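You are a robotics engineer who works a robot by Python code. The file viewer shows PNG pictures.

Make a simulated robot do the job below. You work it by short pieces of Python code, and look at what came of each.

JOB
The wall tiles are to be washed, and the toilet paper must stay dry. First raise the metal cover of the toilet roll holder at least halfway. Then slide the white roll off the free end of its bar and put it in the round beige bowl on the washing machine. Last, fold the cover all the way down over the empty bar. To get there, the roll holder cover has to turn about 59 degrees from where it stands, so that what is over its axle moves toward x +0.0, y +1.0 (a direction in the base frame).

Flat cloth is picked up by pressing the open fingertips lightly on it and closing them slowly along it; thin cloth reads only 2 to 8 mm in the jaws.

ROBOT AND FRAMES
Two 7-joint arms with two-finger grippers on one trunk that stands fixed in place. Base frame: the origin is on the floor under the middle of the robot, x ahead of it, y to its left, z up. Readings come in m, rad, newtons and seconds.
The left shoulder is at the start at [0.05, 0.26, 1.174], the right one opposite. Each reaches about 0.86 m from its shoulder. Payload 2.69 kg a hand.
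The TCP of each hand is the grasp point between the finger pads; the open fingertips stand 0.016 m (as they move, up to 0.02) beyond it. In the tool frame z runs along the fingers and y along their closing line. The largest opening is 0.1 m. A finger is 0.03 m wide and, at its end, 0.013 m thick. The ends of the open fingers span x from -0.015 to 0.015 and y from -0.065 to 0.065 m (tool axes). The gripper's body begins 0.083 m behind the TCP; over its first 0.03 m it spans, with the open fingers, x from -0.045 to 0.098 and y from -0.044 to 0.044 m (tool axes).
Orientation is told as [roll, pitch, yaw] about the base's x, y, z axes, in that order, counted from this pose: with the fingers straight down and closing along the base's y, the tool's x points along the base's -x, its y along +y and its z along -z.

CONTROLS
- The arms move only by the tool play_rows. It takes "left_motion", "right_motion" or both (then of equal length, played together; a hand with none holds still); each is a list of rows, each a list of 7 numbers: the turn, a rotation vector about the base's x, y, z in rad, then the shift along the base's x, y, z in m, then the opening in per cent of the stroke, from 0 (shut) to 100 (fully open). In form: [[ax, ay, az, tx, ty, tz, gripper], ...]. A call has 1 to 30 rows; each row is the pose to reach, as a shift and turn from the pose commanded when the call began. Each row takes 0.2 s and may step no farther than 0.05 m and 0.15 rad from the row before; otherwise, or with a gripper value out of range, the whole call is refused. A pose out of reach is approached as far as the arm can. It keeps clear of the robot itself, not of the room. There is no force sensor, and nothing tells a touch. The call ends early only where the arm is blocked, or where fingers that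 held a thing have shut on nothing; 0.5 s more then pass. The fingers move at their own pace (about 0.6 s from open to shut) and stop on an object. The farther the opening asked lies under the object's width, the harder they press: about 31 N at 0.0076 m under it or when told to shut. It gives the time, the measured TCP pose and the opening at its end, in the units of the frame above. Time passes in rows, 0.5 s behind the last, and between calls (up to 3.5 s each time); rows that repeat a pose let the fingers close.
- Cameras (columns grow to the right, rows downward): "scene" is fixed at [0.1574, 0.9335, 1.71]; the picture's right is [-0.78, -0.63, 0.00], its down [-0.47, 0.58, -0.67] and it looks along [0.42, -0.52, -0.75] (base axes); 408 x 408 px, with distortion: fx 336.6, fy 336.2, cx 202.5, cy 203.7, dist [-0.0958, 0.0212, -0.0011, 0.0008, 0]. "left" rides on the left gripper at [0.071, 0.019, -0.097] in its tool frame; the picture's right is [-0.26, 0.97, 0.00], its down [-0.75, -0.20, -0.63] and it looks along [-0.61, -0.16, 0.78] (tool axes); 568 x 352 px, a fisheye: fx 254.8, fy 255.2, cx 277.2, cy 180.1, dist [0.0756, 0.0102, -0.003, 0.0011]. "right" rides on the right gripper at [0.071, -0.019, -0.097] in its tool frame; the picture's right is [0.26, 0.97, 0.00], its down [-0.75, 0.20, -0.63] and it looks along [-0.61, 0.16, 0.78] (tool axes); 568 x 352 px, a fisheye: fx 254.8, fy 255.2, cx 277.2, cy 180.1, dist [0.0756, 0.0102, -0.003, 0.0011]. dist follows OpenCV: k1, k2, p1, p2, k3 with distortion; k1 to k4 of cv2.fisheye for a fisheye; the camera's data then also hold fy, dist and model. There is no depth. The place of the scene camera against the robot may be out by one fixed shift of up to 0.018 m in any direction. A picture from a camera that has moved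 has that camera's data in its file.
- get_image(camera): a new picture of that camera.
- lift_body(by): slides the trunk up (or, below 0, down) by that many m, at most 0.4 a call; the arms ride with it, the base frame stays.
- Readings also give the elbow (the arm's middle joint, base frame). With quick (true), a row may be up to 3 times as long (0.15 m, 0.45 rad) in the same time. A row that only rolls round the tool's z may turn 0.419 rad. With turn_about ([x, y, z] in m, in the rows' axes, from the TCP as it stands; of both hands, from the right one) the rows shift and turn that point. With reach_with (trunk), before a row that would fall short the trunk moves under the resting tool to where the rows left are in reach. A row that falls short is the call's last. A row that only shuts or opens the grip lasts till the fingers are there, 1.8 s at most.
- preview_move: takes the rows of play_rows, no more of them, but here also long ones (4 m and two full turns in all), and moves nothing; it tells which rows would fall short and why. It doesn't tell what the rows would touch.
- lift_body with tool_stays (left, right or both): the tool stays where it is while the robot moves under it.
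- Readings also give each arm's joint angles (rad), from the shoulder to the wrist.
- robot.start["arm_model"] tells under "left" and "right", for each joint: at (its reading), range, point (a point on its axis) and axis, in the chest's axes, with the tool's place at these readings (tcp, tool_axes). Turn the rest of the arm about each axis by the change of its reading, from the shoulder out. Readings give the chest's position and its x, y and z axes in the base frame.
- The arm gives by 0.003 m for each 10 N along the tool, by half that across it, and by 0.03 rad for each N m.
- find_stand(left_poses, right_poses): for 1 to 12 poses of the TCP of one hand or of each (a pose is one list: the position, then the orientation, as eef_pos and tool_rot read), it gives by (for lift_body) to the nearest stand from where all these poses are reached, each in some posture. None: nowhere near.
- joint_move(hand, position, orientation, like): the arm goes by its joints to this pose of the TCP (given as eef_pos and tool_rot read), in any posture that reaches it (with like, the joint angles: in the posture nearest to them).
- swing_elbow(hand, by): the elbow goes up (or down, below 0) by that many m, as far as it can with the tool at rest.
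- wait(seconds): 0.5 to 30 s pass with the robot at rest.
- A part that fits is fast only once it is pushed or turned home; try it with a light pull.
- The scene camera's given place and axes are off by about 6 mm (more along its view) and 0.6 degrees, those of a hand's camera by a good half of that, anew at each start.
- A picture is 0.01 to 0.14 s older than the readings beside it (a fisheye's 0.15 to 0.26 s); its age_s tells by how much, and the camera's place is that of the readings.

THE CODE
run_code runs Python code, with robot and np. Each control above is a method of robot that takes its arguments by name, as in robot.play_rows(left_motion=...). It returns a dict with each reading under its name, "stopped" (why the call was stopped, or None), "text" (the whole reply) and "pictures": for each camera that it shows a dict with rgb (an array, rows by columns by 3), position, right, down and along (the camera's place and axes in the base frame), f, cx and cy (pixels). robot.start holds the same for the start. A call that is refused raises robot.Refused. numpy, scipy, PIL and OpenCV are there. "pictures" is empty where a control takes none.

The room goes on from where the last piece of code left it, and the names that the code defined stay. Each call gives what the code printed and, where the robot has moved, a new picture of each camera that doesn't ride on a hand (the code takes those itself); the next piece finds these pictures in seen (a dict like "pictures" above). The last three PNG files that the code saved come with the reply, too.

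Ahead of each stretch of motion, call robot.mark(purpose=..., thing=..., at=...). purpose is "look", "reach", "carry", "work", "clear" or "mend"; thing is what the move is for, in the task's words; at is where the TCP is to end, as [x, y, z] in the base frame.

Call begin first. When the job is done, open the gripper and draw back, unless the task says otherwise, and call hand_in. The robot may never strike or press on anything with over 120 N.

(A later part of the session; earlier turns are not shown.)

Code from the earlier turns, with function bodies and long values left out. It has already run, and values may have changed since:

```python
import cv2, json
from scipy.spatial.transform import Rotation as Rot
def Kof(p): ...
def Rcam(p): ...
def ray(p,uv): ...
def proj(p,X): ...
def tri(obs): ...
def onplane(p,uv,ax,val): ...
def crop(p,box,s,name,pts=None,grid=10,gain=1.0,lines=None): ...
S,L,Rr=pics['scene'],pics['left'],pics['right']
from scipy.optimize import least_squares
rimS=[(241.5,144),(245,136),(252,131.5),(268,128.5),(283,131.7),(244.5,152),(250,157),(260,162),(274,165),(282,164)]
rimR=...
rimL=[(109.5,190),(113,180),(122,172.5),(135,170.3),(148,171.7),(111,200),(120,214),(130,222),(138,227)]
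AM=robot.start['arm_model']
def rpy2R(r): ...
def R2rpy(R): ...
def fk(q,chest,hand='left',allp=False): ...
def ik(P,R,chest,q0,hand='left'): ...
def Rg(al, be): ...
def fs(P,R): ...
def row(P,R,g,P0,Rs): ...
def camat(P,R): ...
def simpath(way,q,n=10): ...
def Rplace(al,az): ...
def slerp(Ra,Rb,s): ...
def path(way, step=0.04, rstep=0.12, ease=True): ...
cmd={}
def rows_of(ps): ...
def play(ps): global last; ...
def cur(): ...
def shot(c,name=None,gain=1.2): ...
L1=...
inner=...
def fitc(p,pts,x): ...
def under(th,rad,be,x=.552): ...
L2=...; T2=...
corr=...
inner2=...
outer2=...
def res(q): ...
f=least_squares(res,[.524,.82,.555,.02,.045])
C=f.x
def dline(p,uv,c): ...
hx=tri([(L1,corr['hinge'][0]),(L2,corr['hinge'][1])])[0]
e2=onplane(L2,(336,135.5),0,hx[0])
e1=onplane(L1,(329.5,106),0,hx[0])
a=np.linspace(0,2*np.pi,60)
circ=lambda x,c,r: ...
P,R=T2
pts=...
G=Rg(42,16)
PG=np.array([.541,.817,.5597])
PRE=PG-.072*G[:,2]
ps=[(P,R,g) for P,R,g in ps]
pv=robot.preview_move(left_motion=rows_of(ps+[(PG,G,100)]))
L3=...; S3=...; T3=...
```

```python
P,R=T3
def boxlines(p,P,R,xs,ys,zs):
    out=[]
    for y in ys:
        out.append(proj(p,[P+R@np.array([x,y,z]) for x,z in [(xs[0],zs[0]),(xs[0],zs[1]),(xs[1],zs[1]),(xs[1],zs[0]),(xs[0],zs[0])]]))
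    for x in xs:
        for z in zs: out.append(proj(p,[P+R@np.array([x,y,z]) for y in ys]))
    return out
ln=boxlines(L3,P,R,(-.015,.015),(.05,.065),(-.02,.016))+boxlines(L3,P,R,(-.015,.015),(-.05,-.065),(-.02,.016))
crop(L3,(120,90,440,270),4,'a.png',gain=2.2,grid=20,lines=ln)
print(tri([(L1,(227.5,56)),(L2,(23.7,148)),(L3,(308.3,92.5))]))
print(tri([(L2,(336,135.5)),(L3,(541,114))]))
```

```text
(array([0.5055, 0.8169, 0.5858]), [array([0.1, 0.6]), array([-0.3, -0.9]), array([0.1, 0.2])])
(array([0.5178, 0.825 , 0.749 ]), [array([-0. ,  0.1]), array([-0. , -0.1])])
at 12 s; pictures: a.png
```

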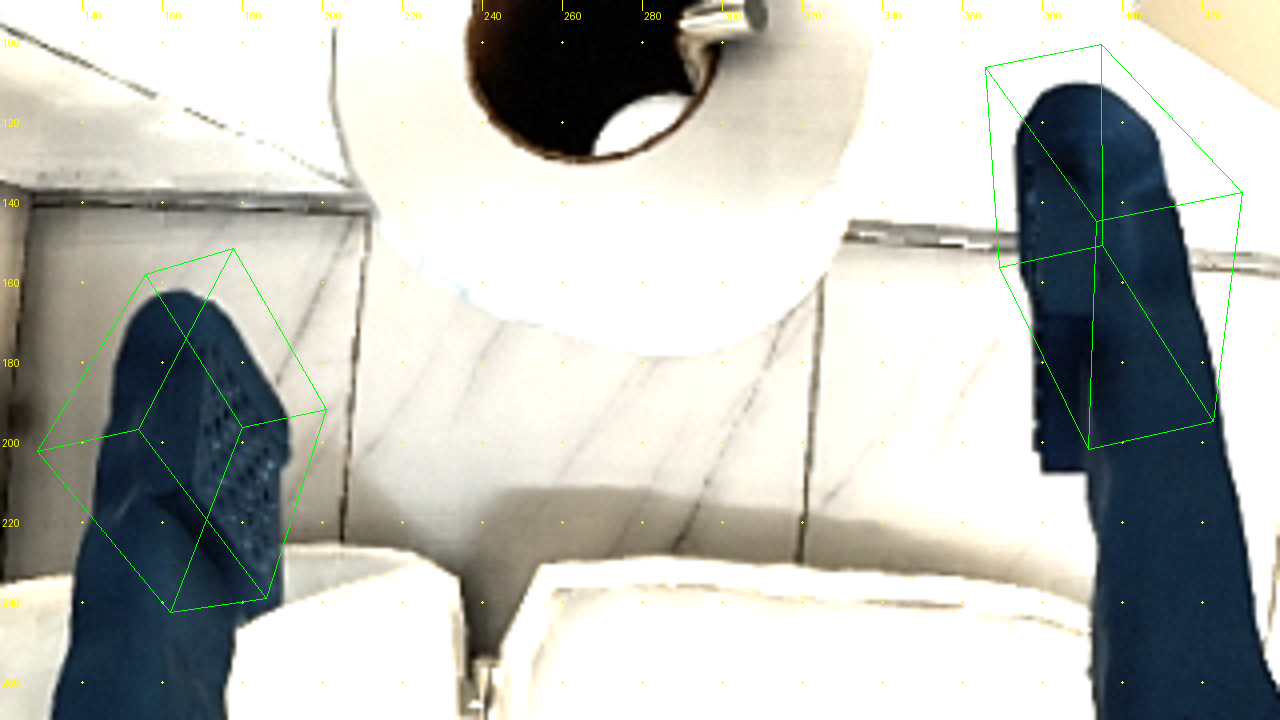

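```python
PG=np.array([.541,.8175,.5597])
ps=path([cur(),(PG,G,100)],step=.022)+[(PG,G,80)]
pv=robot.preview_move(left_motion=rows_of(ps));print(len(ps),pv['text'])
if 'every row' in pv['text']:
    robot.mark(purpose='reach',thing='white roll',at=[float(v) for v in PG])
    play(ps)
    L4=shot('left','left.png');T4=(np.array(last['left_eef_pos']),rpy2R(last['left_tool_rot']))
    crop(L4,(130,30,430,290),4,'a.png',gain=1.3,grid=20,lines=[proj(L4,circ(C[0],C[1:3],.0446)),proj(L4,circ(C[0],C[1:3],.0212))])
```

```text
6 every row is in reach
clock: 14.4
left_eef_pos: [0.5415, 0.8192, 0.5636]
left_tool_rot: [1.384, -0.206, -0.819]
left_gripper_width: 0.0864
left_joint angles: [0.571, 0.876, -0.728, 0.428, -1.616, -0.349, 1.616]
left_elbow: [0.1799, 0.5046, 0.7611]
right_eef_pos: [0.3725, 0.0542, 1.0065]
right_tool_rot: [0.002, -0.001, -0.001]
right_gripper_width: 0.0998
right_joint angles: [2.089, 0.023, -1.347, 1.395, -1.08, 1.861, -1.637]
right_elbow: [0.3345, -0.2496, 1.1072]
left joints allow a turn about the tool's z of: [4.712, -1.396]
trunk travel left (down, up): [0.0, 0.322]
chest position: [-0.0, -0.0002, 0.9429]
chest axes: [[1.0, 0.0, 0.0004], [0.0, 1.0, 0.0005], [-0.0004, -0.0005, 1.0]]
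stopped None err [0.0005 0.0017 0.0039] [ 0.0021 -0.0018 -0.0004]
at 14 s; pictures: scene, left.png, a.png
```

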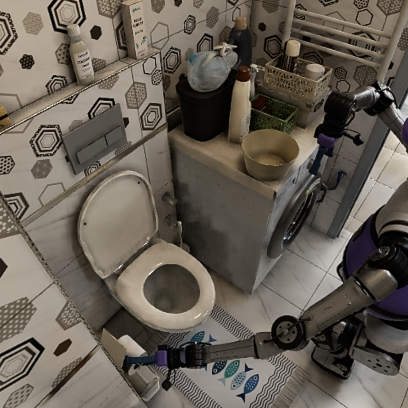

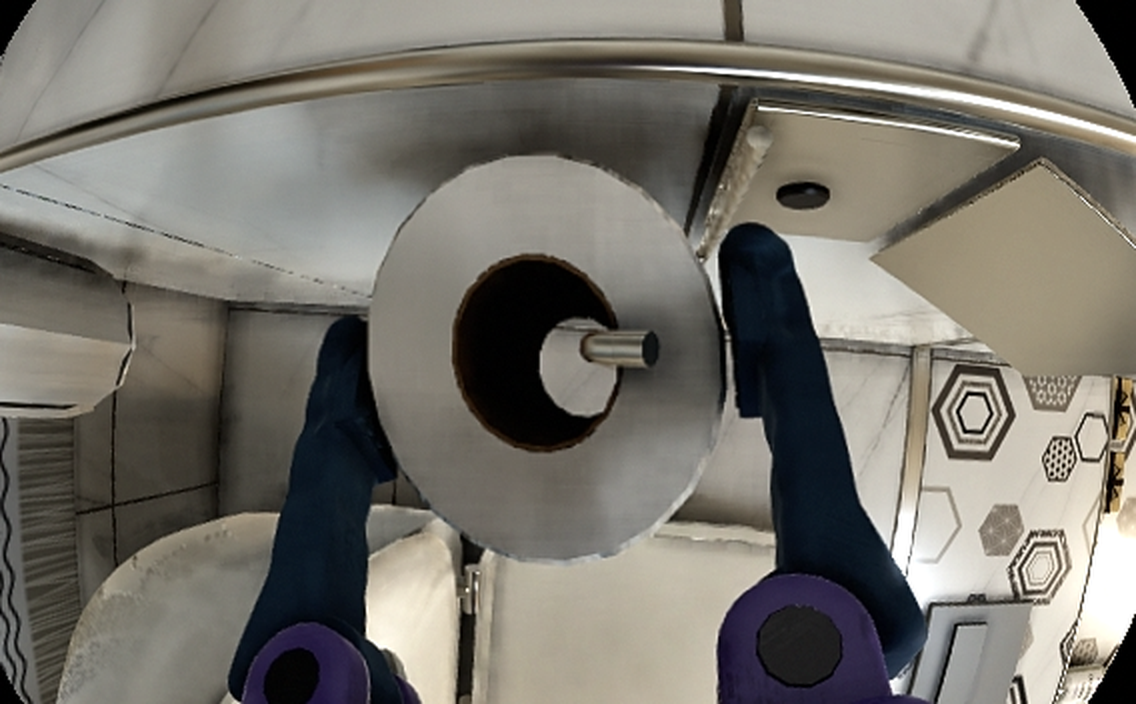

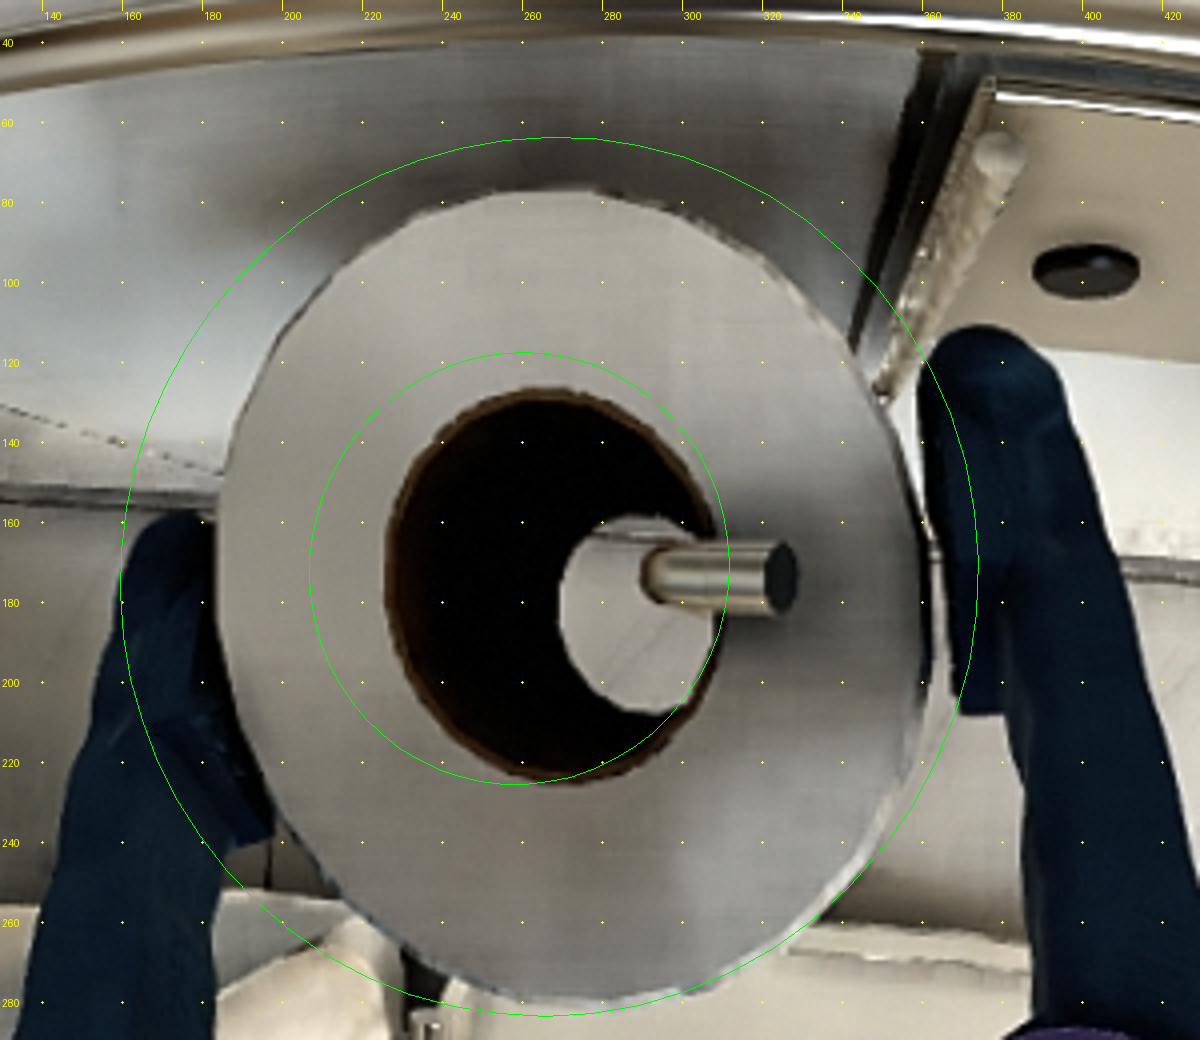

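```python
S4=shot('scene');crop(S4,(95,315,175,385),12,'a.png',gain=1.3);crop(S3,(95,315,175,385),12,'b.png',gain=1.3)
R4=shot('right');uv=proj(R4,[.55,.82,.57]);print(uv)
u,v=uv.astype(int);crop(R4,(u-40,v-35,min(u+40,568),v+35),12,'c.png',gain=1.3)
```

```text
[487.2776 181.67  ]
at 14 s; pictures: a.png, b.png, c.png
```

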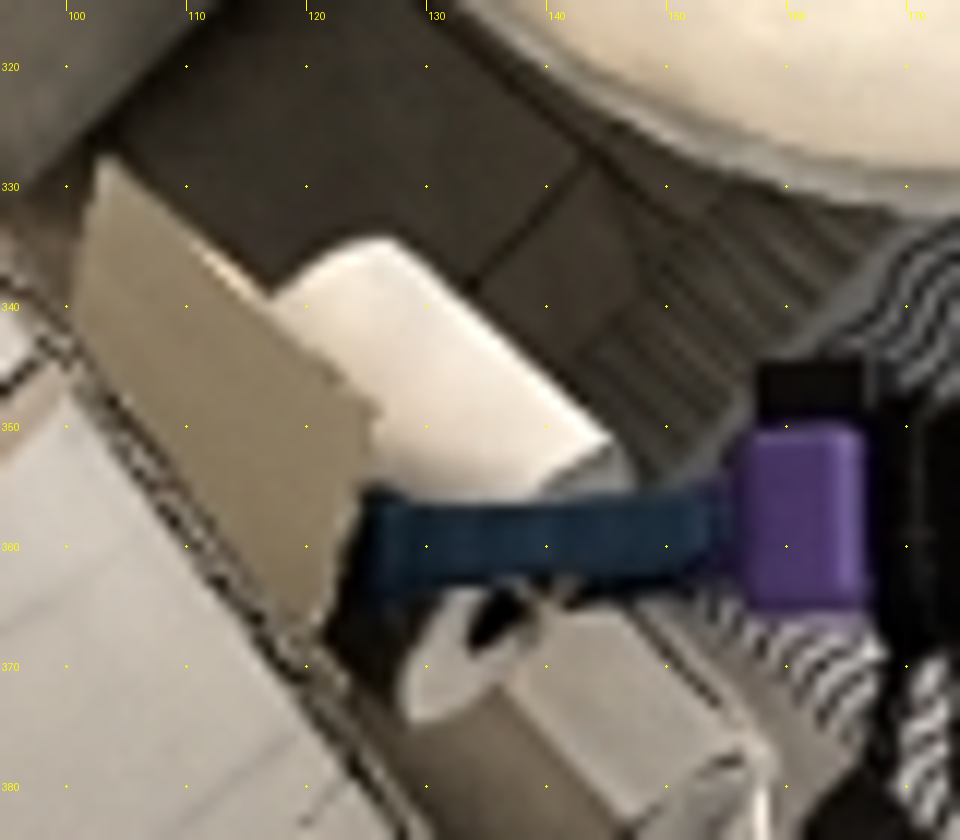

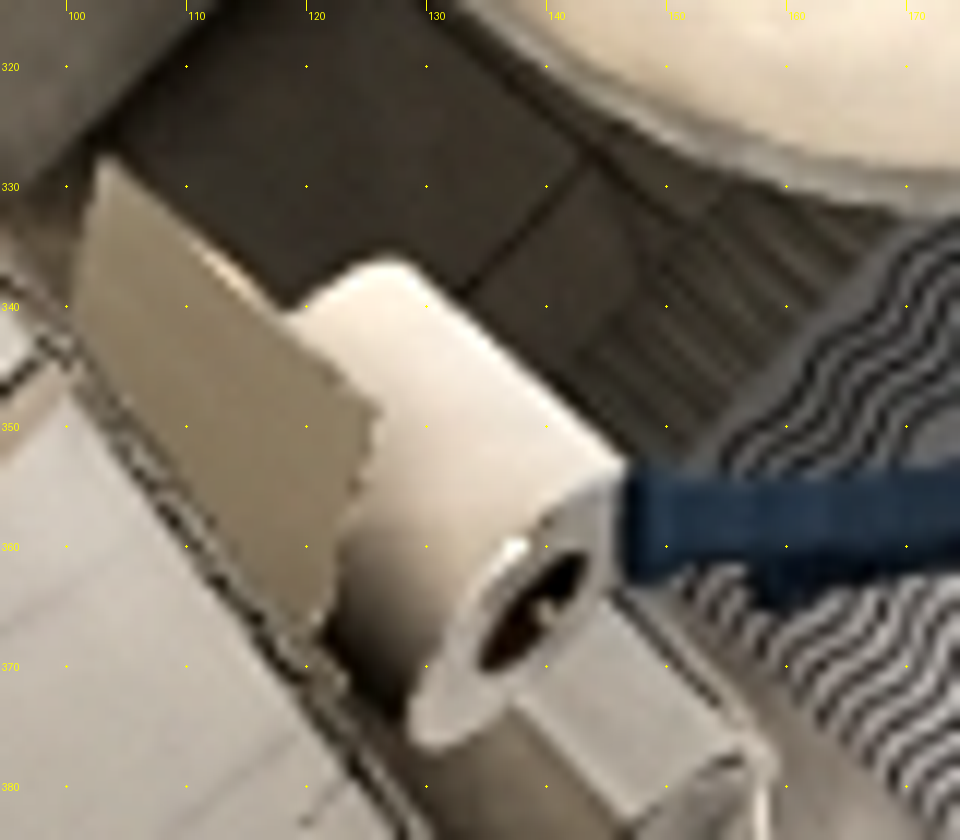

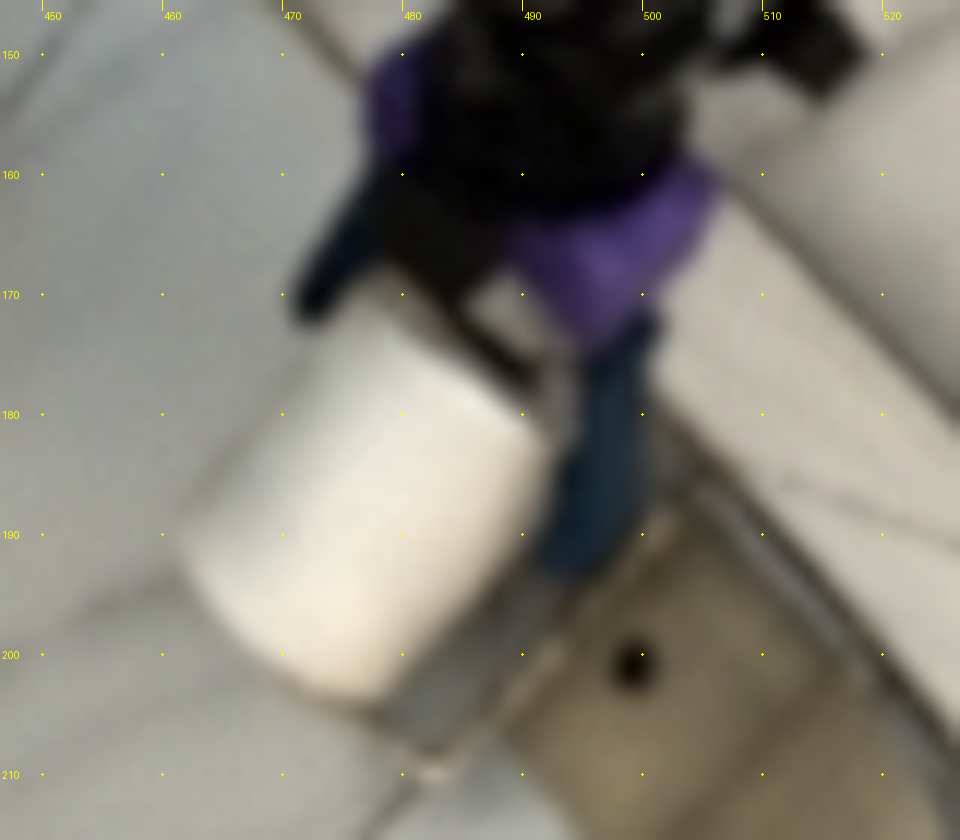

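```python
for x in (.523,.525,.528):
    print(x,[onplane(L4,uv,0,x) for uv in [(226,172),(310,175),(265,126),(272,225),(183.5,165),(361,190),(267,77),(280,280)]])
for x in (.615,.618,.622):
    print(x,[onplane(L4,uv,0,x) for uv in [(269.3,182),(289,158),(291,207.7)]])
print(onplane(L4,(324.5,174),0,.5055),onplane(L4,(290,173),0,.509))
```

```text
0.523 [array([0.523 , 0.8158, 0.5448]), array([0.523 , 0.8171, 0.58  ]), array([0.523, 0.836, 0.56 ]), array([0.523 , 0.7957, 0.5663]), array([0.523 , 0.8176, 0.5238]), array([0.523 , 0.8127, 0.6005]), array([0.523 , 0.858 , 0.5589]), array([0.523 , 0.773 , 0.5715])]
0.525 [array([0.525 , 0.8159, 0.544 ]), array([0.525 , 0.8172, 0.5799]), array([0.525 , 0.8365, 0.5595]), array([0.525 , 0.7954, 0.566 ]), array([0.525 , 0.8177, 0.5226]), array([0.525 , 0.8127, 0.6009]), array([0.525 , 0.8589, 0.5584]), array([0.525 , 0.7722, 0.5712])]
0.528 [array([0.528 , 0.816 , 0.5428]), array([0.528 , 0.8173, 0.5798]), array([0.528 , 0.8372, 0.5588]), array([0.528 , 0.7949, 0.5654]), array([0.528 , 0.8179, 0.5208]), array([0.528 , 0.8127, 0.6013]), array([0.528 , 0.8603, 0.5577]), array([0.528 , 0.7711, 0.5709])]
0.615 [array([0.615 , 0.8141, 0.5448]), array([0.615 , 0.8337, 0.5587]), array([0.615 , 0.7959, 0.5633])]
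0.618 [array([0.618 , 0.8142, 0.5442]), array([0.618 , 0.834 , 0.5583]), array([0.618 , 0.7957, 0.5629])]
0.622 [array([0.622 , 0.8142, 0.5434]), array([0.622 , 0.8345, 0.5578]), array([0.622 , 0.7953, 0.5625])]
[0.5055 0.8168 0.5855] [0.509  0.8165 0.5737]
at 14 s; pictures: none, as the robot has not moved
```

```python
ps=[(np.array(p),G,80) for p in [(.540,.819,.571),(.536,.820,.580),(.522,.820,.581),(.502,.820,.581),(.488,.820,.581)]]
robot.mark(purpose='carry',thing='white roll',at=[.41,.82,.581])
play(ps)
L5=shot('left','left.png');T5=(np.array(last['left_eef_pos']),rpy2R(last['left_tool_rot']))
crop(L5,(130,30,430,290),4,'a.png',gain=1.3,grid=20,pts=[(226,172),(310,175),(265,126),(272,225),(183.5,165),(361,190),(267,77),(280,280),(269.3,182),(289,158),(291,207.7)])
```

```text
clock: 15.9
left_eef_pos: [0.4876, 0.8197, 0.5818]
left_tool_rot: [1.379, -0.204, -0.818]
left_gripper_width: 0.0867
left_joint angles: [0.185, 1.066, -0.482, 0.864, -1.157, -0.394, 1.208]
left_elbow: [0.0979, 0.5442, 0.7836]
right_eef_pos: [0.3729, 0.0546, 1.0064]
right_tool_rot: [0.002, -0.001, -0.001]
right_gripper_width: 0.0998
right_joint angles: [2.089, 0.023, -1.347, 1.395, -1.08, 1.861, -1.637]
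right_elbow: [0.3345, -0.2496, 1.1072]
left joints allow a turn about the tool's z of: [4.538, -1.92]
trunk travel left (down, up): [0.0, 0.322]
chest position: [0.0003, 0.0002, 0.9428]
chest axes: [[1.0, 0.0, -0.0002], [0.0, 1.0, -0.0001], [0.0002, 0.0001, 1.0]]
stopped None err [-0.0004 -0.0003  0.0008] [ 0.0002  0.0032 -0.0004]
at 16 s; pictures: scene, left.png, a.png
```

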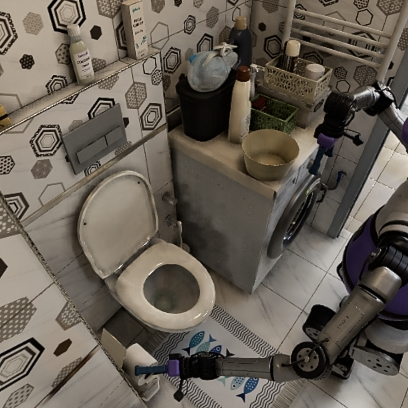

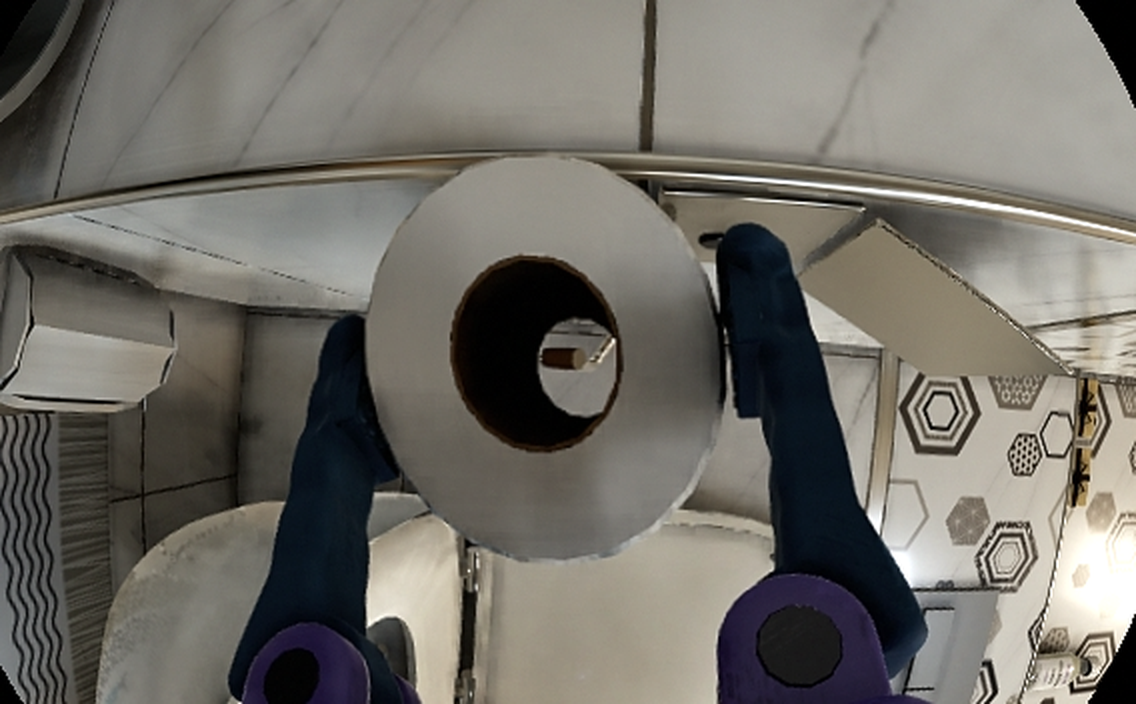

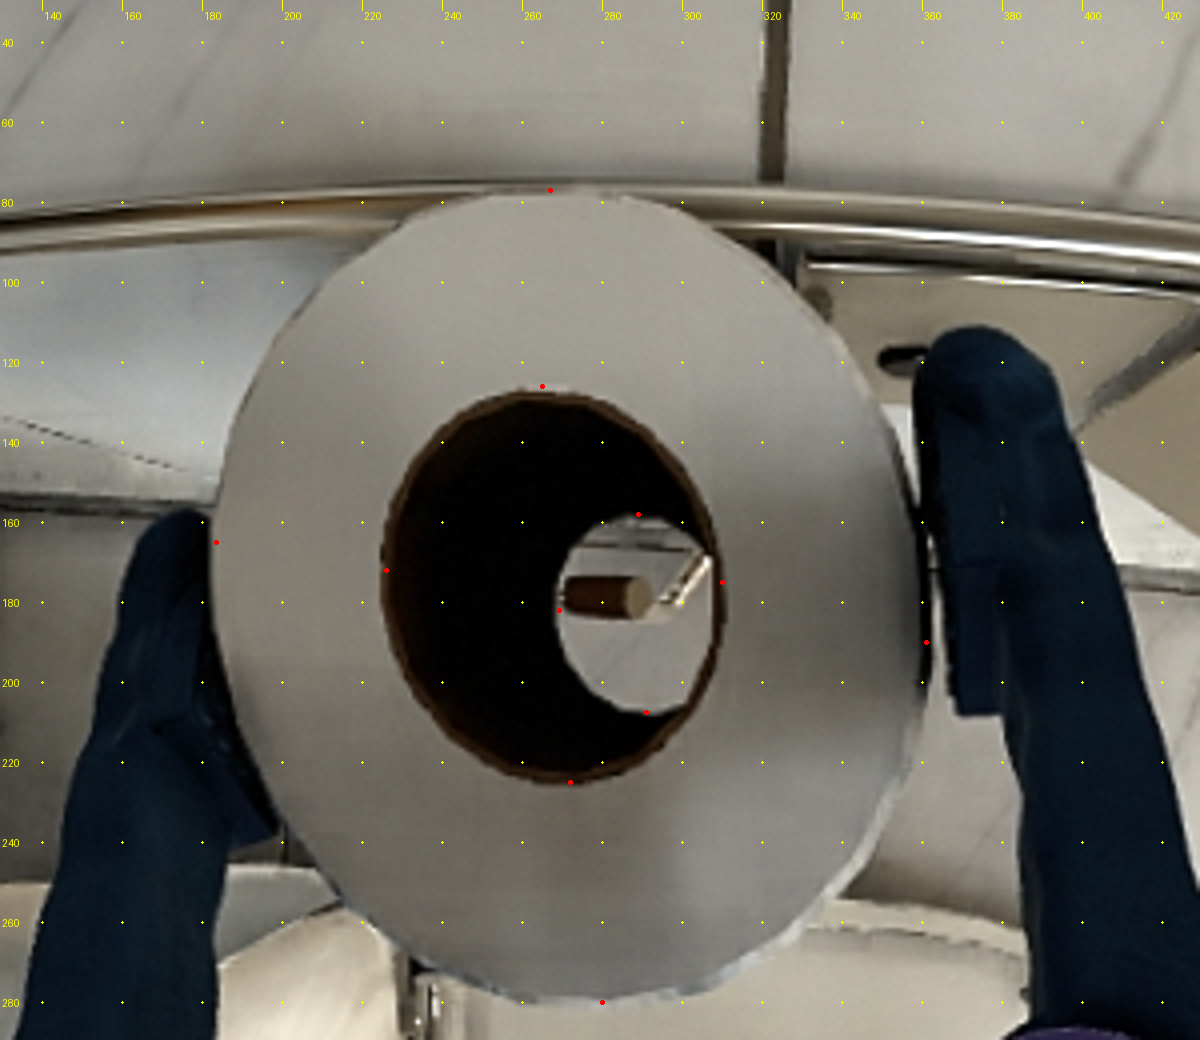

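```python
R5=shot('right','c.png');S5=shot('scene')
crop(S5,(215,60,355,215),7,'a.png',gain=1.4)
crop(R5,(60,120,400,352),3,'b.png',gain=1.1,grid=20)
print(R5['position'])
```

```text
[0.3013 0.0348 1.1039]
at 16 s; pictures: c.png, a.png, b.png
```

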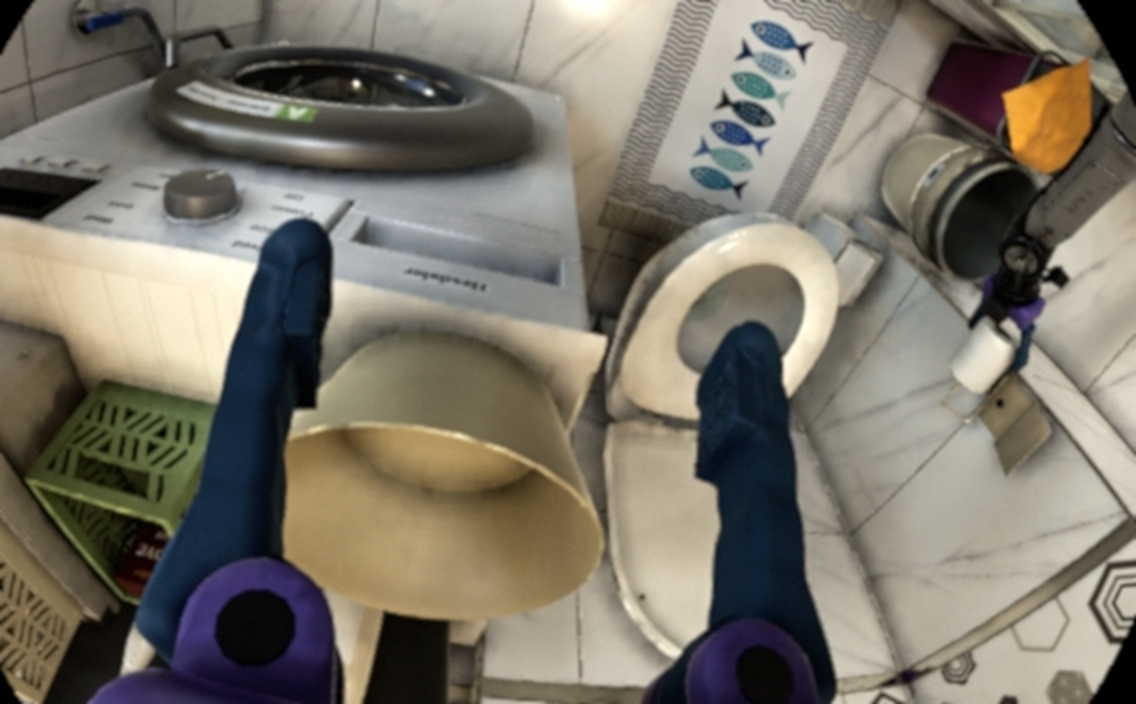

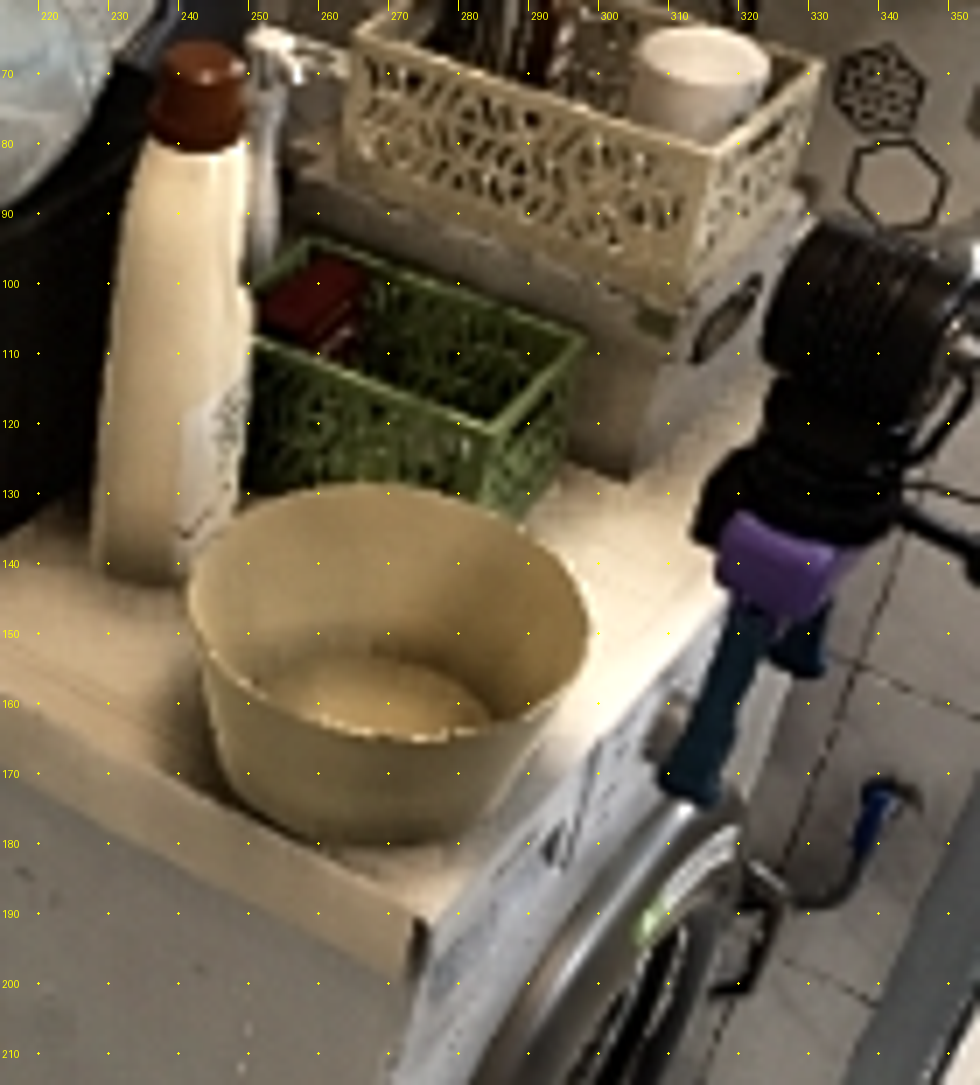

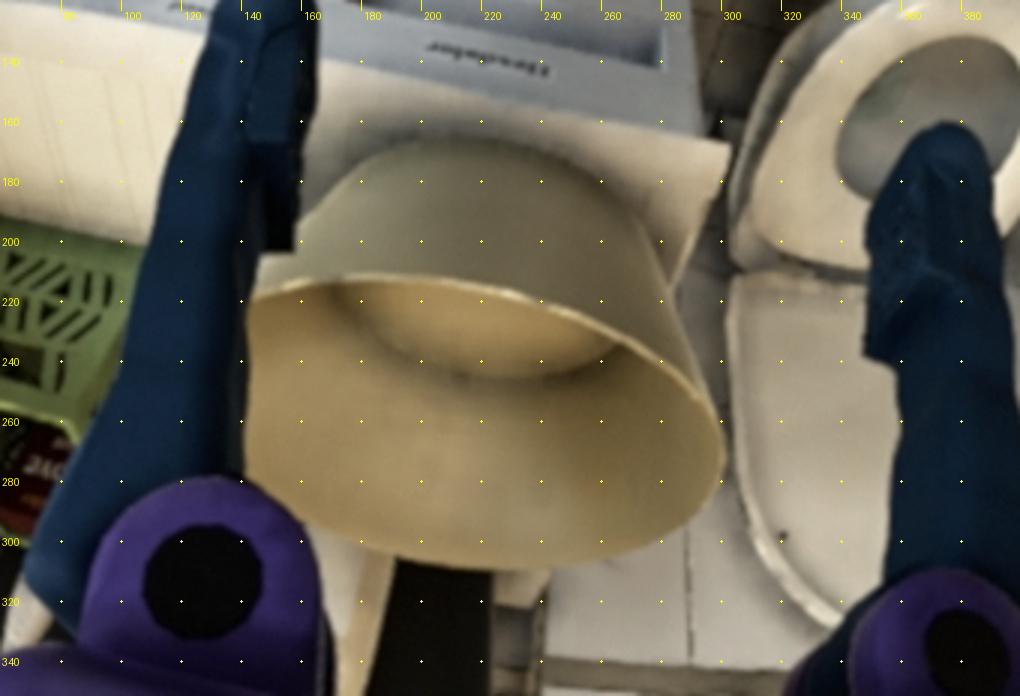

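```python
rimR5=[(146,217.5),(165,213),(190,212),(220,216),(245,222.5),(270,234),(290,250),(300.5,270),(295,286),(280,298),(255,306.5),(225,309),(195,305.5),(170,298)]
rimS5=rimS+[(293,138),(298.5,148),(296,156),(290,161)]
def fitrim(sets):
    def res(q):
        return [np.hypot(*(onplane(p,uv,2,q[2])[:2]-q[:2]))-q[3] for p,pts in sets for uv in pts]
    f=least_squares(res,[.55,.05,.95,.1]);return f.x,np.abs(f.fun).max()
print(fitrim([(Rr,rimR),(R5,rimR5)]),fitrim([(Rr,rimR),(R5,rimR5),(L,rimL)]),fitrim([(Rr,rimR),(R5,rimR5),(S,rimS5)]),fitrim([(Rr,rimR),(R5,rimR5),(S,rimS5),(L,rimL)]))
print('floor',fitrim([(Rr,[(240,161),(222,157.5),(208,143),(205,128),(260,157),(272,143)]),(R5,[(175,220),(190,236),(210,243.5),(230,246),(250,243.5),(266,236)]),(S,[(254,157),(262,154),(271,153),(280,156.5),(285,162)])]))
print('base',fitrim([(Rr,[(238,95),(222,98),(255,98),(266,107)]),(R5,[(175,177),(190,168),(215,165),(240,169),(262,184)]),(S,[(248,173),(256,178),(268,180),(280,178)])]))
print('wm corner',tri([(S,(274,190.5)),(Rr,(292,98.5)),(L,(176,139.5)),(R5,(303,168))]))
print('cap',tri([(S,(243,68)),(Rr,(163,295))]))
print('basket',tri([(S,(284,121)),(R5,(92,260))]),tri([(S,(316,81.5)),(Rr,(36,164))]))
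```

```text
(array([0.5665, 0.0241, 0.9587, 0.1024]), np.float64(0.0021290261322056414)) (array([0.5683, 0.025 , 0.9572, 0.1028]), np.float64(0.0035954474968408756)) (array([0.5758, 0.029 , 0.9502, 0.1049]), np.float64(0.013122832973222101)) (array([0.5748, 0.0279, 0.9511, 0.1055]), np.float64(0.013137697475906804))
floor (array([0.55  , 0.0348, 0.9455, 0.0527]), np.float64(0.04251602153911753))
base (array([0.5839, 0.0264, 0.8521, 0.0918]), np.float64(0.005860717922833533))
wm corner (array([0.482 , 0.1155, 0.8372]), [array([1.8, 0.3]), array([0.3, 2.4]), array([ 1.6, -0. ]), array([-1.8, -0.6])])
cap (array([ 0.7769, -0.0595,  1.141 ]), [array([-0. ,  0.5]), array([-0.5,  0.8])])
basket (array([ 0.6115, -0.1321,  0.9508]), [array([ 0.1, -0.4]), array([ 1.1, -0.8])]) (array([ 0.5893, -0.3141,  1.0554]), [array([-0.1, -0.8]), array([ 1. , -1.5])])
at 16 s; pictures: none, as the robot has not moved
```

```python
def fit2(sets,z):
    X=np.array([onplane(p,uv,2,z)[:2] for p,pts in sets for uv in pts])
    f=least_squares(lambda q:np.hypot(*(X-q[:2]).T)-q[2],[.57,.025,.08]);return f.x,round(np.sqrt(np.mean(f.fun**2)),4)
fl=[(Rr,[(240,161),(222,157.5),(208,143),(205,128),(260,157),(272,143)]),(R5,[(175,220),(190,236),(210,243.5),(230,246),(250,243.5),(266,236)])]
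ba=[(Rr,[(238,95),(222,98),(255,98),(266,107)]),(R5,[(175,177),(190,168),(215,165),(240,169),(262,184)])]
for z in (.84,.85,.86,.87,.88): print(z,fit2(fl,z),fit2(ba,z))
print(tri([(Rr,(292,98.5)),(R5,(303,168))]),tri([(Rr,(199,77)),(R5,(166,116)),(L,(118,156))]))
ROLL_T=G.T@np.array([0.077,-.003,-.0016])   # centre of the roll's far face, tool axes
def carry(az,f1=.35,f2=.72,p1=(.46,.58,.83),p2=(.53,.29,1.045)):
    Rp=Rplace(42,az)
    pb=np.array([.568,.020,.99])-Rp@ROLL_T
    sl=[(np.array([x,.820,.581]),G,80) for x in (.472,.448,.424)]
    way=[sl[-1],(np.array([.40,.80,.597]),G,80),(np.array(p1),slerp(G,Rp,f1),80),(np.array(p2),slerp(G,Rp,f2),80),(pb,Rp,80)]
    return sl+path(way,step=.045,rstep=.135),Rp,pb
for az in (-50,-60,-65,-70,-75):
    ps,Rp,pb=carry(az)
    sub=ps[::2]+[ps[-1],(pb-[0,0,.135],Rp,80)]
    print(az,len(ps),pb,Rot.from_matrix(Rp@G.T).as_rotvec(),robot.preview_move(left_motion=rows_of(sub))['text'])
```

```text
0.84 (array([0.5928, 0.0243, 0.0781]), np.float64(0.0066)) (array([0.5737, 0.0216, 0.0766]), np.float64(0.0035))
0.85 (array([0.5826, 0.0244, 0.0765]), np.float64(0.0042)) (array([0.5676, 0.0221, 0.0759]), np.float64(0.0021))
0.86 (array([0.5726, 0.0245, 0.0749]), np.float64(0.0021)) (array([0.561 , 0.0225, 0.0749]), np.float64(0.0008))
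0.87 (array([0.5631, 0.0247, 0.0731]), np.float64(0.0022)) (array([0.5536, 0.0228, 0.0731]), np.float64(0.0013))
0.88 (array([0.554 , 0.0248, 0.071 ]), np.float64(0.0043)) (array([0.5449, 0.0229, 0.0703]), np.float64(0.0027))
(array([0.4701, 0.1114, 0.8558]), [array([ 0.5, -0.1]), array([-0.8,  0.1])]) (array([ 0.4724, -0.0771,  0.8268]), [array([ 2.8, -3.2]), array([-9. , 10.2]), array([ 1.2, -3.1])])
-50 29 [0.5678 0.0166 1.067 ] [ 1.9904  0.4231 -1.9904] every row is in reach
-60 29 [0.5672 0.0167 1.067 ] [ 2.0916  0.2568 -2.0916] left hand would fall short: row 15, 16, 17 (row 15: joint 2 at its end (1 is at the shoulder); short by 0.048 m and 0.14 rad; another posture of the arm reaches the last pose; with reach_with the robot looks for a place from which the rows are in reach)
-65 29 [0.5669 0.0168 1.067 ] [ 2.1396  0.1684 -2.1396] left hand would fall short: row 15, 16, 17 (row 15: joint 2 at its end (1 is at the shoulder); short by 0.048 m and 0.14 rad; another posture of the arm reaches the last pose; with reach_with the robot looks for a place from which the rows are in reach)
-70 30 [0.5666 0.0169 1.067 ] [ 2.1859  0.0763 -2.1859] left hand would fall short: row 15, 16, 17 (row 15: joint 2 at its end (1 is at the shoulder); short by 0.033 m and 0.105 rad; another posture of the arm reaches the last pose; with reach_with the robot looks for a place from which the rows are in reach)
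-75 30 [0.5663 0.017  1.067 ] [-2.2127  0.0193  2.2127] every row is in reach
at 16 s; pictures: scene
```

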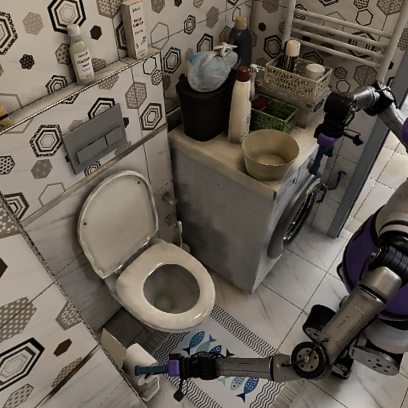

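```python
m=AM['left'];MP=np.array(m['point']);MA=np.array(m['axis']);MA/=np.linalg.norm(MA,axis=1)[:,None];MQ=np.array(m['at']);RG=np.array(m['range'])
KK=[np.array([[0,-a[2],a[1]],[a[2],0,-a[0]],[-a[1],a[0],0]]) for a in MA];KK2=[k@k for k in KK];I3=np.eye(3)
def fkj(q,chest):
    R=I3;t=np.zeros(3);ps=[];ax=[]
    for i in range(7):
        ps.append(R@MP[i]+t+chest);ax.append(R@MA[i]);d=q[i]-MQ[i]
        Ri=I3+np.sin(d)*KK[i]+(1-np.cos(d))*KK2[i];t=R@(MP[i]-Ri@MP[i])+t;R=R@Ri
    P=R@np.array(m['tcp'])+t+chest;ps=np.array(ps);ax=np.array(ax)
    return P,R@np.array(m['tool_axes']).T,np.r_[np.cross(ax,P-ps).T,ax.T],ps
def track(ps,q,chest):
    out=[];el=[]
    for P,R,g in ps:
        for k in range(5):
            p,Rt,J,pt=fkj(q,chest);e=np.r_[P-p,cv2.Rodrigues(R@Rt.T)[0].ravel()]*(.34,.5,1,1,1)[k]
            q=q+J.T@np.linalg.solve(J@J.T+1e-5*np.eye(6),e)
        out.append(q);el.append(pt[3])
    return np.array(out),np.array(el)
q5=np.array(last['left_joint angles']);chest=np.array(last['chest position'])
import itertools,time
t0=time.time();out=[]
for az,p1,p2,(f1,f2) in itertools.product((-40,-50,-60,-80),[(.5,.58,.75),(.55,.58,.78),(.52,.5,.75),(.6,.55,.82)],[(.54,.29,1.03),(.6,.29,1.03)],[(.3,.72),(.45,.85),(.6,.92)]):
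    ps,Rp,pb=carry(az,f1,f2,p1,p2);ps2=ps+[(pb-[0,0,d],Rp,80) for d in (.04,.08,.13)]
    Q,E=track(ps2,q5,chest);mar=np.minimum(Q-RG[:,0],RG[:,1]-Q).min();dq=np.diff(Q,axis=0)
    out.append((round(np.linalg.norm(dq,axis=1).sum(),2),round(np.abs(dq).max(),2),round(mar,2),az,p1,p2,f1,len(ps),np.round(Q[-1],2),E[-1]))
out.sort(key=lambda o:o[0])
for o in [o for o in out if o[2]>0][:25]: print(*o)
print(time.time()-t0)
print('toilet hole',[onplane(S,uv,2,.42) for uv in [(171,289),(195,305),(150,275),(212,315)]])
```

```text
6.4 0.21 0.41 -50 (0.6, 0.55, 0.82) (0.6, 0.29, 1.03) 0.45 31 [ 1.45  0.38 -0.96  1.63 -1.88  1.44  0.27] [0.3626 0.3659 0.9177]
6.63 0.21 0.4 -50 (0.6, 0.55, 0.82) (0.54, 0.29, 1.03) 0.45 31 [ 1.45  0.37 -0.96  1.63 -1.88  1.44  0.27] [0.3626 0.3656 0.9172]
7.81 0.39 0.29 -40 (0.6, 0.55, 0.82) (0.6, 0.29, 1.03) 0.3 29 [ 1.6   0.42 -1.16  1.67  1.26 -1.36 -2.61] [0.3588 0.3782 0.9585]
8.03 0.48 0.28 -40 (0.52, 0.5, 0.75) (0.6, 0.29, 1.03) 0.3 29 [ 1.53  0.39 -1.07  1.67  1.2  -1.43 -2.63] [0.3624 0.3692 0.9387]
8.07 0.37 0.28 -40 (0.6, 0.55, 0.82) (0.54, 0.29, 1.03) 0.3 29 [ 1.53  0.39 -1.07  1.67  1.21 -1.42 -2.63] [0.3621 0.3701 0.9406]
8.22 0.5 0.09 -50 (0.6, 0.55, 0.82) (0.6, 0.29, 1.03) 0.3 30 [ 1.63  0.46 -1.21  1.63  1.43 -1.25 -2.82] [0.3531 0.3904 0.9688]
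8.45 0.64 0.08 -50 (0.52, 0.5, 0.75) (0.6, 0.29, 1.03) 0.3 29 [ 1.53  0.42 -1.07  1.63  1.34 -1.35 -2.84] [0.3588 0.379  0.9411]
8.49 0.53 0.08 -50 (0.6, 0.55, 0.82) (0.54, 0.29, 1.03) 0.3 30 [ 1.52  0.41 -1.05  1.63  1.33 -1.37 -2.85] [0.3597 0.3765 0.9362]
9.33 1.09 0.14 -40 (0.6, 0.55, 0.82) (0.6, 0.29, 1.03) 0.45 30 [ 2.13  0.45 -1.86  1.67  1.69 -0.86 -2.55] [0.3114 0.3869 1.1011]
9.43 1.2 0.26 -40 (0.6, 0.55, 0.82) (0.54, 0.29, 1.03) 0.45 31 [ 2.02  0.47 -1.71  1.67  1.58 -0.97 -2.54] [0.3245 0.3932 1.0709]
3.5682857036590576
toilet hole [array([0.6813, 0.5001, 0.42  ]), array([0.5567, 0.4914, 0.42  ]), array([0.7972, 0.5086, 0.42  ]), array([0.4764, 0.4815, 0.42  ])]
at 16 s; pictures: none, as the robot has not moved
```

```python
def rotfrac(Rp,f):
    rv=Rot.from_matrix(Rp@G.T).as_rotvec()
    if rv[0]<0: rv=rv/np.linalg.norm(rv)*(np.linalg.norm(rv)-2*np.pi)
    return Rot.from_rotvec(rv*f).as_matrix()@G
def carry2(v):
    az=v[0];Rp=Rplace(42,az);h=np.array([np.cos(np.radians(az)),np.sin(np.radians(az)),0])
    pb=np.array([.568,.025,.985])+.005*h-Rp@ROLL_T
    sl=[(np.array([x,.820,.581]),G,80) for x in (.472,.448,.424)]
    way=[sl[-1],(np.array([.402,.80,.59]),G,80),(v[1:4],Rot.from_rotvec(v[9:12]).as_matrix()@rotfrac(Rp,v[7]),80),(v[4:7],Rot.from_rotvec(v[12:15]).as_matrix()@rotfrac(Rp,v[8]),80),(np.array([.562,.15,1.075]),rotfrac(Rp,(v[8]+2.5)/3.5),80),(pb,Rp,80)]
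    return sl+path(way,step=.046,rstep=.138),Rp,pb
def ev(v):
    ps,Rp,pb=carry2(v);ps2=ps+[(pb-[0,0,d],Rp,80) for d in (.04,.08,.125)]
    Q,E=track(ps2,q5,chest);mar=np.minimum(Q-RG[:,0],RG[:,1]-Q).min();dq=np.diff(Q,axis=0)
    return np.linalg.norm(dq,axis=1).sum()+8*np.abs(dq).max()+10*max(0,.3-mar)+.15*len(ps),Q,E,ps
lo=np.r_[-80,.42,.5,.62,.48,.27,.9,.2,.6,[-.5]*6];hi=np.r_[-68,.48,.54,.8,.6,.32,1.03,.65,.95,[.5]*6]
rng=np.random.default_rng(0);best=(1e9,None)
for i in range(500):
    v=lo+(hi-lo)*rng.random(15) if i<120 else np.clip(best[1]+(hi-lo)*rng.normal(size=15)*.1*(rng.random(15)<.4),lo,hi)
    if i<120: v[9:]*=.3
    c=ev(v)[0]
    if c<best[0]: best=(c,v)
c,Q,E,ps=ev(best[1]);print(c,best[1],len(ps))
for (P,R,g),q,e in zip(ps,Q,E): print(np.round(P,3),np.round(P+R@ROLL_T,3),np.round(q,2),np.round(e,2))
_,Rp,pb=carry2(best[1])
print(robot.preview_move(left_motion=rows_of(ps[2::2]+[ps[-1],(pb-[0,0,.125],Rp,80)]))['text'])
```

```text
12.553052275753569 [-71.8921   0.48     0.5143   0.6641   0.6      0.2972   0.948    0.302
   0.6542  -0.1031   0.1206   0.0464  -0.2154  -0.0653   0.0272] 31
[0.472 0.82  0.581] [0.549 0.817 0.579] [ 0.11  1.1  -0.47  0.92 -1.14 -0.43  1.24] [0.08 0.55 0.79]
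[0.448 0.82  0.581] [0.525 0.817 0.579] [-0.02  1.16 -0.45  1.   -1.1  -0.48  1.28] [0.07 0.56 0.8 ]
[0.424 0.82  0.581] [0.501 0.817 0.579] [-0.14  1.21 -0.43  1.06 -1.08 -0.54  1.34] [0.05 0.57 0.82]
[0.406 0.807 0.587] [0.483 0.804 0.585] [-0.28  1.29 -0.41  1.19 -0.98 -0.64  1.33] [0.04 0.57 0.84]
[0.405 0.765 0.601] [0.482 0.76  0.598] [-0.41  1.39 -0.4   1.39 -0.84 -0.79  1.26] [0.04 0.58 0.87]
[0.413 0.722 0.611] [0.489 0.712 0.607] [-0.46  1.44 -0.41  1.53 -0.83 -0.89  1.18] [0.04 0.59 0.89]
[0.424 0.679 0.619] [0.499 0.662 0.613] [-0.46  1.46 -0.43  1.63 -0.86 -0.94  1.09] [0.05 0.59 0.9 ]
[0.437 0.636 0.628] [0.509 0.612 0.618] [-0.44  1.46 -0.44  1.72 -0.92 -0.95  0.97] [0.05 0.59 0.9 ]
[0.45  0.597 0.636] [0.519 0.567 0.623] [-0.41  1.45 -0.44  1.78 -0.99 -0.93  0.86] [0.05 0.59 0.89]
[0.462 0.561 0.646] [0.528 0.525 0.629] [-0.38  1.44 -0.45  1.82 -1.05 -0.89  0.75] [0.05 0.59 0.89]
[0.474 0.529 0.657] [0.536 0.487 0.637] [-0.34  1.43 -0.45  1.86 -1.12 -0.83  0.66] [0.05 0.59 0.89]
[0.486 0.5   0.673] [0.543 0.454 0.649] [-0.3   1.43 -0.45  1.89 -1.18 -0.76  0.6 ] [0.05 0.59 0.89]
[0.502 0.471 0.697] [0.554 0.421 0.67 ] [-0.24  1.44 -0.44  1.92 -1.24 -0.68  0.54] [0.06 0.59 0.89]
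[0.519 0.443 0.729] [0.567 0.39  0.699] [-0.17  1.43 -0.42  1.94 -1.27 -0.57  0.48] [0.06 0.59 0.89]
[0.536 0.419 0.763] [0.581 0.364 0.732] [-0.07  1.41 -0.39  1.96 -1.3  -0.44  0.42] [0.06 0.58 0.88]
[0.553 0.396 0.798] [0.594 0.34  0.766] [ 0.05  1.37 -0.38  1.96 -1.32 -0.29  0.37] [0.07 0.58 0.87]
[0.569 0.374 0.835] [0.606 0.317 0.8  ] [ 0.19  1.32 -0.39  1.95 -1.33 -0.13  0.31] [0.09 0.58 0.86]
[0.583 0.352 0.872] [0.617 0.294 0.835] [ 0.36  1.26 -0.41  1.92 -1.35  0.04  0.27] [0.11 0.57 0.85]
[0.594 0.328 0.909] [0.624 0.27  0.868] [ 0.52  1.18 -0.42  1.89 -1.37  0.22  0.22] [0.13 0.56 0.84]
[0.6   0.303 0.942] [0.626 0.246 0.897] [ 0.69  1.11 -0.45  1.85 -1.37  0.41  0.16] [0.16 0.55 0.83]
[0.599 0.28  0.967] [0.621 0.226 0.917] [ 0.83  1.06 -0.49  1.82 -1.38  0.57  0.12] [0.19 0.54 0.84]
[0.594 0.26  0.992] [0.612 0.211 0.936] [ 0.97  1.01 -0.53  1.79 -1.38  0.74  0.09] [0.21 0.53 0.85]
[0.587 0.243 1.015] [0.601 0.199 0.953] [ 1.12  0.96 -0.57  1.74 -1.39  0.91  0.06] [0.23 0.53 0.87]
[0.579 0.226 1.036] [0.59  0.189 0.97 ] [ 1.26  0.91 -0.61  1.69 -1.39  1.07  0.03] [0.26 0.51 0.89]
[0.572 0.208 1.054] [0.58  0.177 0.984] [ 1.38  0.84 -0.66  1.63 -1.39  1.22  0.  ] [0.28 0.5  0.92]
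[0.566 0.186 1.068] [0.571 0.163 0.994] [ 1.5   0.76 -0.71  1.57 -1.39  1.35 -0.03] [0.3  0.48 0.94]
[0.562 0.158 1.075] [0.565 0.143 0.999] [ 1.59  0.66 -0.77  1.49 -1.4   1.45 -0.08] [0.32 0.45 0.96]
[0.563 0.116 1.074] [0.565 0.108 0.998] [ 1.66  0.55 -0.83  1.41 -1.41  1.51 -0.13] [0.34 0.42 0.98]
[0.564 0.071 1.071] [0.566 0.068 0.994] [ 1.7   0.43 -0.88  1.33 -1.43  1.54 -0.17] [0.35 0.38 1.  ]
[0.567 0.035 1.065] [0.568 0.036 0.988] [ 1.73  0.33 -0.92  1.25 -1.45  1.55 -0.21] [0.36 0.35 1.01]
[0.568 0.017 1.062] [0.57  0.02  0.985] [ 1.75  0.28 -0.94  1.2  -1.46  1.56 -0.24] [0.36 0.34 1.01]
every row is in reach
at 16 s; pictures: scene
```

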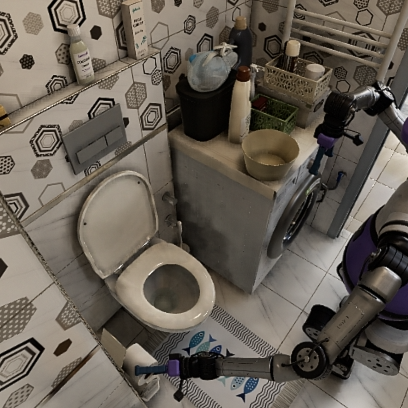

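```python
v=best[1].copy();v[5]+=.008;v[6]+=.005
az=v[0];Rp=Rplace(42,az);h=np.array([np.cos(np.radians(az)),np.sin(np.radians(az)),0])
pb=np.array([.568,.025,.985])+.005*h-Rp@ROLL_T
sl=[(np.array([x,.820,.581]),G,80) for x in (.470,.444,.418)]
WAY=[sl[-1],(np.array([.400,.79,.592]),G,80),(v[1:4],Rot.from_rotvec(v[9:12]).as_matrix()@rotfrac(Rp,v[7]),80),(v[4:7],Rot.from_rotvec(v[12:15]).as_matrix()@rotfrac(Rp,v[8]),80),(np.array([.562,.15,1.078]),rotfrac(Rp,(v[8]+2.5)/3.5),80),(pb,Rp,80)]
ps=sl+path(WAY,step=.048,rstep=.144)
ax_t=G.T@np.array([1.,0,0]);e1=G.T@np.array([0,1.,0]);e2=G.T@np.array([0,0,1.])
rollpts=np.array([ROLL_T-l*ax_t+.045*(np.cos(t)*e1+np.sin(t)*e2) for l in (0,.045,.093) for t in a])
rim=np.c_[.568+.103*np.cos(a),.025+.103*np.sin(a),np.full(60,.957)]
from scipy.spatial.distance import cdist
dr=[cdist(P+rollpts@R.T,rim).min() for P,R,g in ps]
print(len(ps),np.round(dr,3));print([np.round((P+rollpts@R.T)[:,0].max(),3) for P,R,g in ps[:7]],[np.round(P,3) for P,R,g in ps[:7]])
Q,E=track(ps,q5,chest);print(np.abs(np.diff(Q,axis=0)).max(),Q[-1])
if len(ps)<=30 and min(dr)>.025:
    pv=robot.preview_move(left_motion=rows_of(ps));print(pv['text'])
    if 'every row' in pv['text']:
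        robot.mark(purpose='carry',thing='white roll to the round beige bowl',at=[float(pb[0]),float(pb[1]),.938])
        play(ps)
        L6=shot('left','left.png');T6=(np.array(last['left_eef_pos']),rpy2R(last['left_tool_rot']));R6=shot('right','right.png');S6=shot('scene')
        crop(S6,(200,40,380,215),6,'a.png',gain=1.4)
```

```text
30 [0.741 0.742 0.744 0.726 0.68  0.632 0.584 0.539 0.5   0.465 0.432 0.397
 0.355 0.312 0.27  0.229 0.19  0.153 0.118 0.088 0.066 0.051 0.046 0.047
 0.05  0.049 0.041 0.037 0.056 0.06 ]
[np.float64(0.547), np.float64(0.521), np.float64(0.495), np.float64(0.481), np.float64(0.48), np.float64(0.491), np.float64(0.506)] [array([0.47 , 0.82 , 0.581]), array([0.444, 0.82 , 0.581]), array([0.418, 0.82 , 0.581]), array([0.404, 0.802, 0.588]), array([0.402, 0.757, 0.601]), array([0.41 , 0.712, 0.612]), array([0.423, 0.667, 0.621])]
0.7466920640889345 [ 2.4898  0.2353 -2.3244  1.202  -3.2597 -1.0193  2.3662]
every row is in reach
clock: 22.3
left_eef_pos: [0.5668, 0.0172, 1.0634]
left_tool_rot: [-0.003, 0.728, 1.888]
left_gripper_width: 0.0867
left_joint angles: [1.733, 0.269, -0.902, 1.206, -1.485, 1.581, -0.227]
left_elbow: [0.3668, 0.3341, 1.0071]
right_eef_pos: [0.3728, 0.0545, 1.0064]
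right_tool_rot: [0.002, -0.001, -0.001]
right_gripper_width: 0.0998
right_joint angles: [2.089, 0.023, -1.347, 1.395, -1.08, 1.861, -1.635]
right_elbow: [0.3345, -0.2496, 1.1072]
left joints allow a turn about the tool's z of: [2.618, -3.142]
trunk travel left (down, up): [0.0, 0.322]
chest position: [0.0002, 0.0001, 0.9428]
chest axes: [[1.0, -0.0001, 0.0], [0.0001, 1.0, -0.0001], [0.0, 0.0001, 1.0]]
stopped None err [-0.0013  0.      0.0014] [ 0.0055 -0.0006  0.0032]
at 22 s; pictures: scene, left.png, right.png, a.png
```

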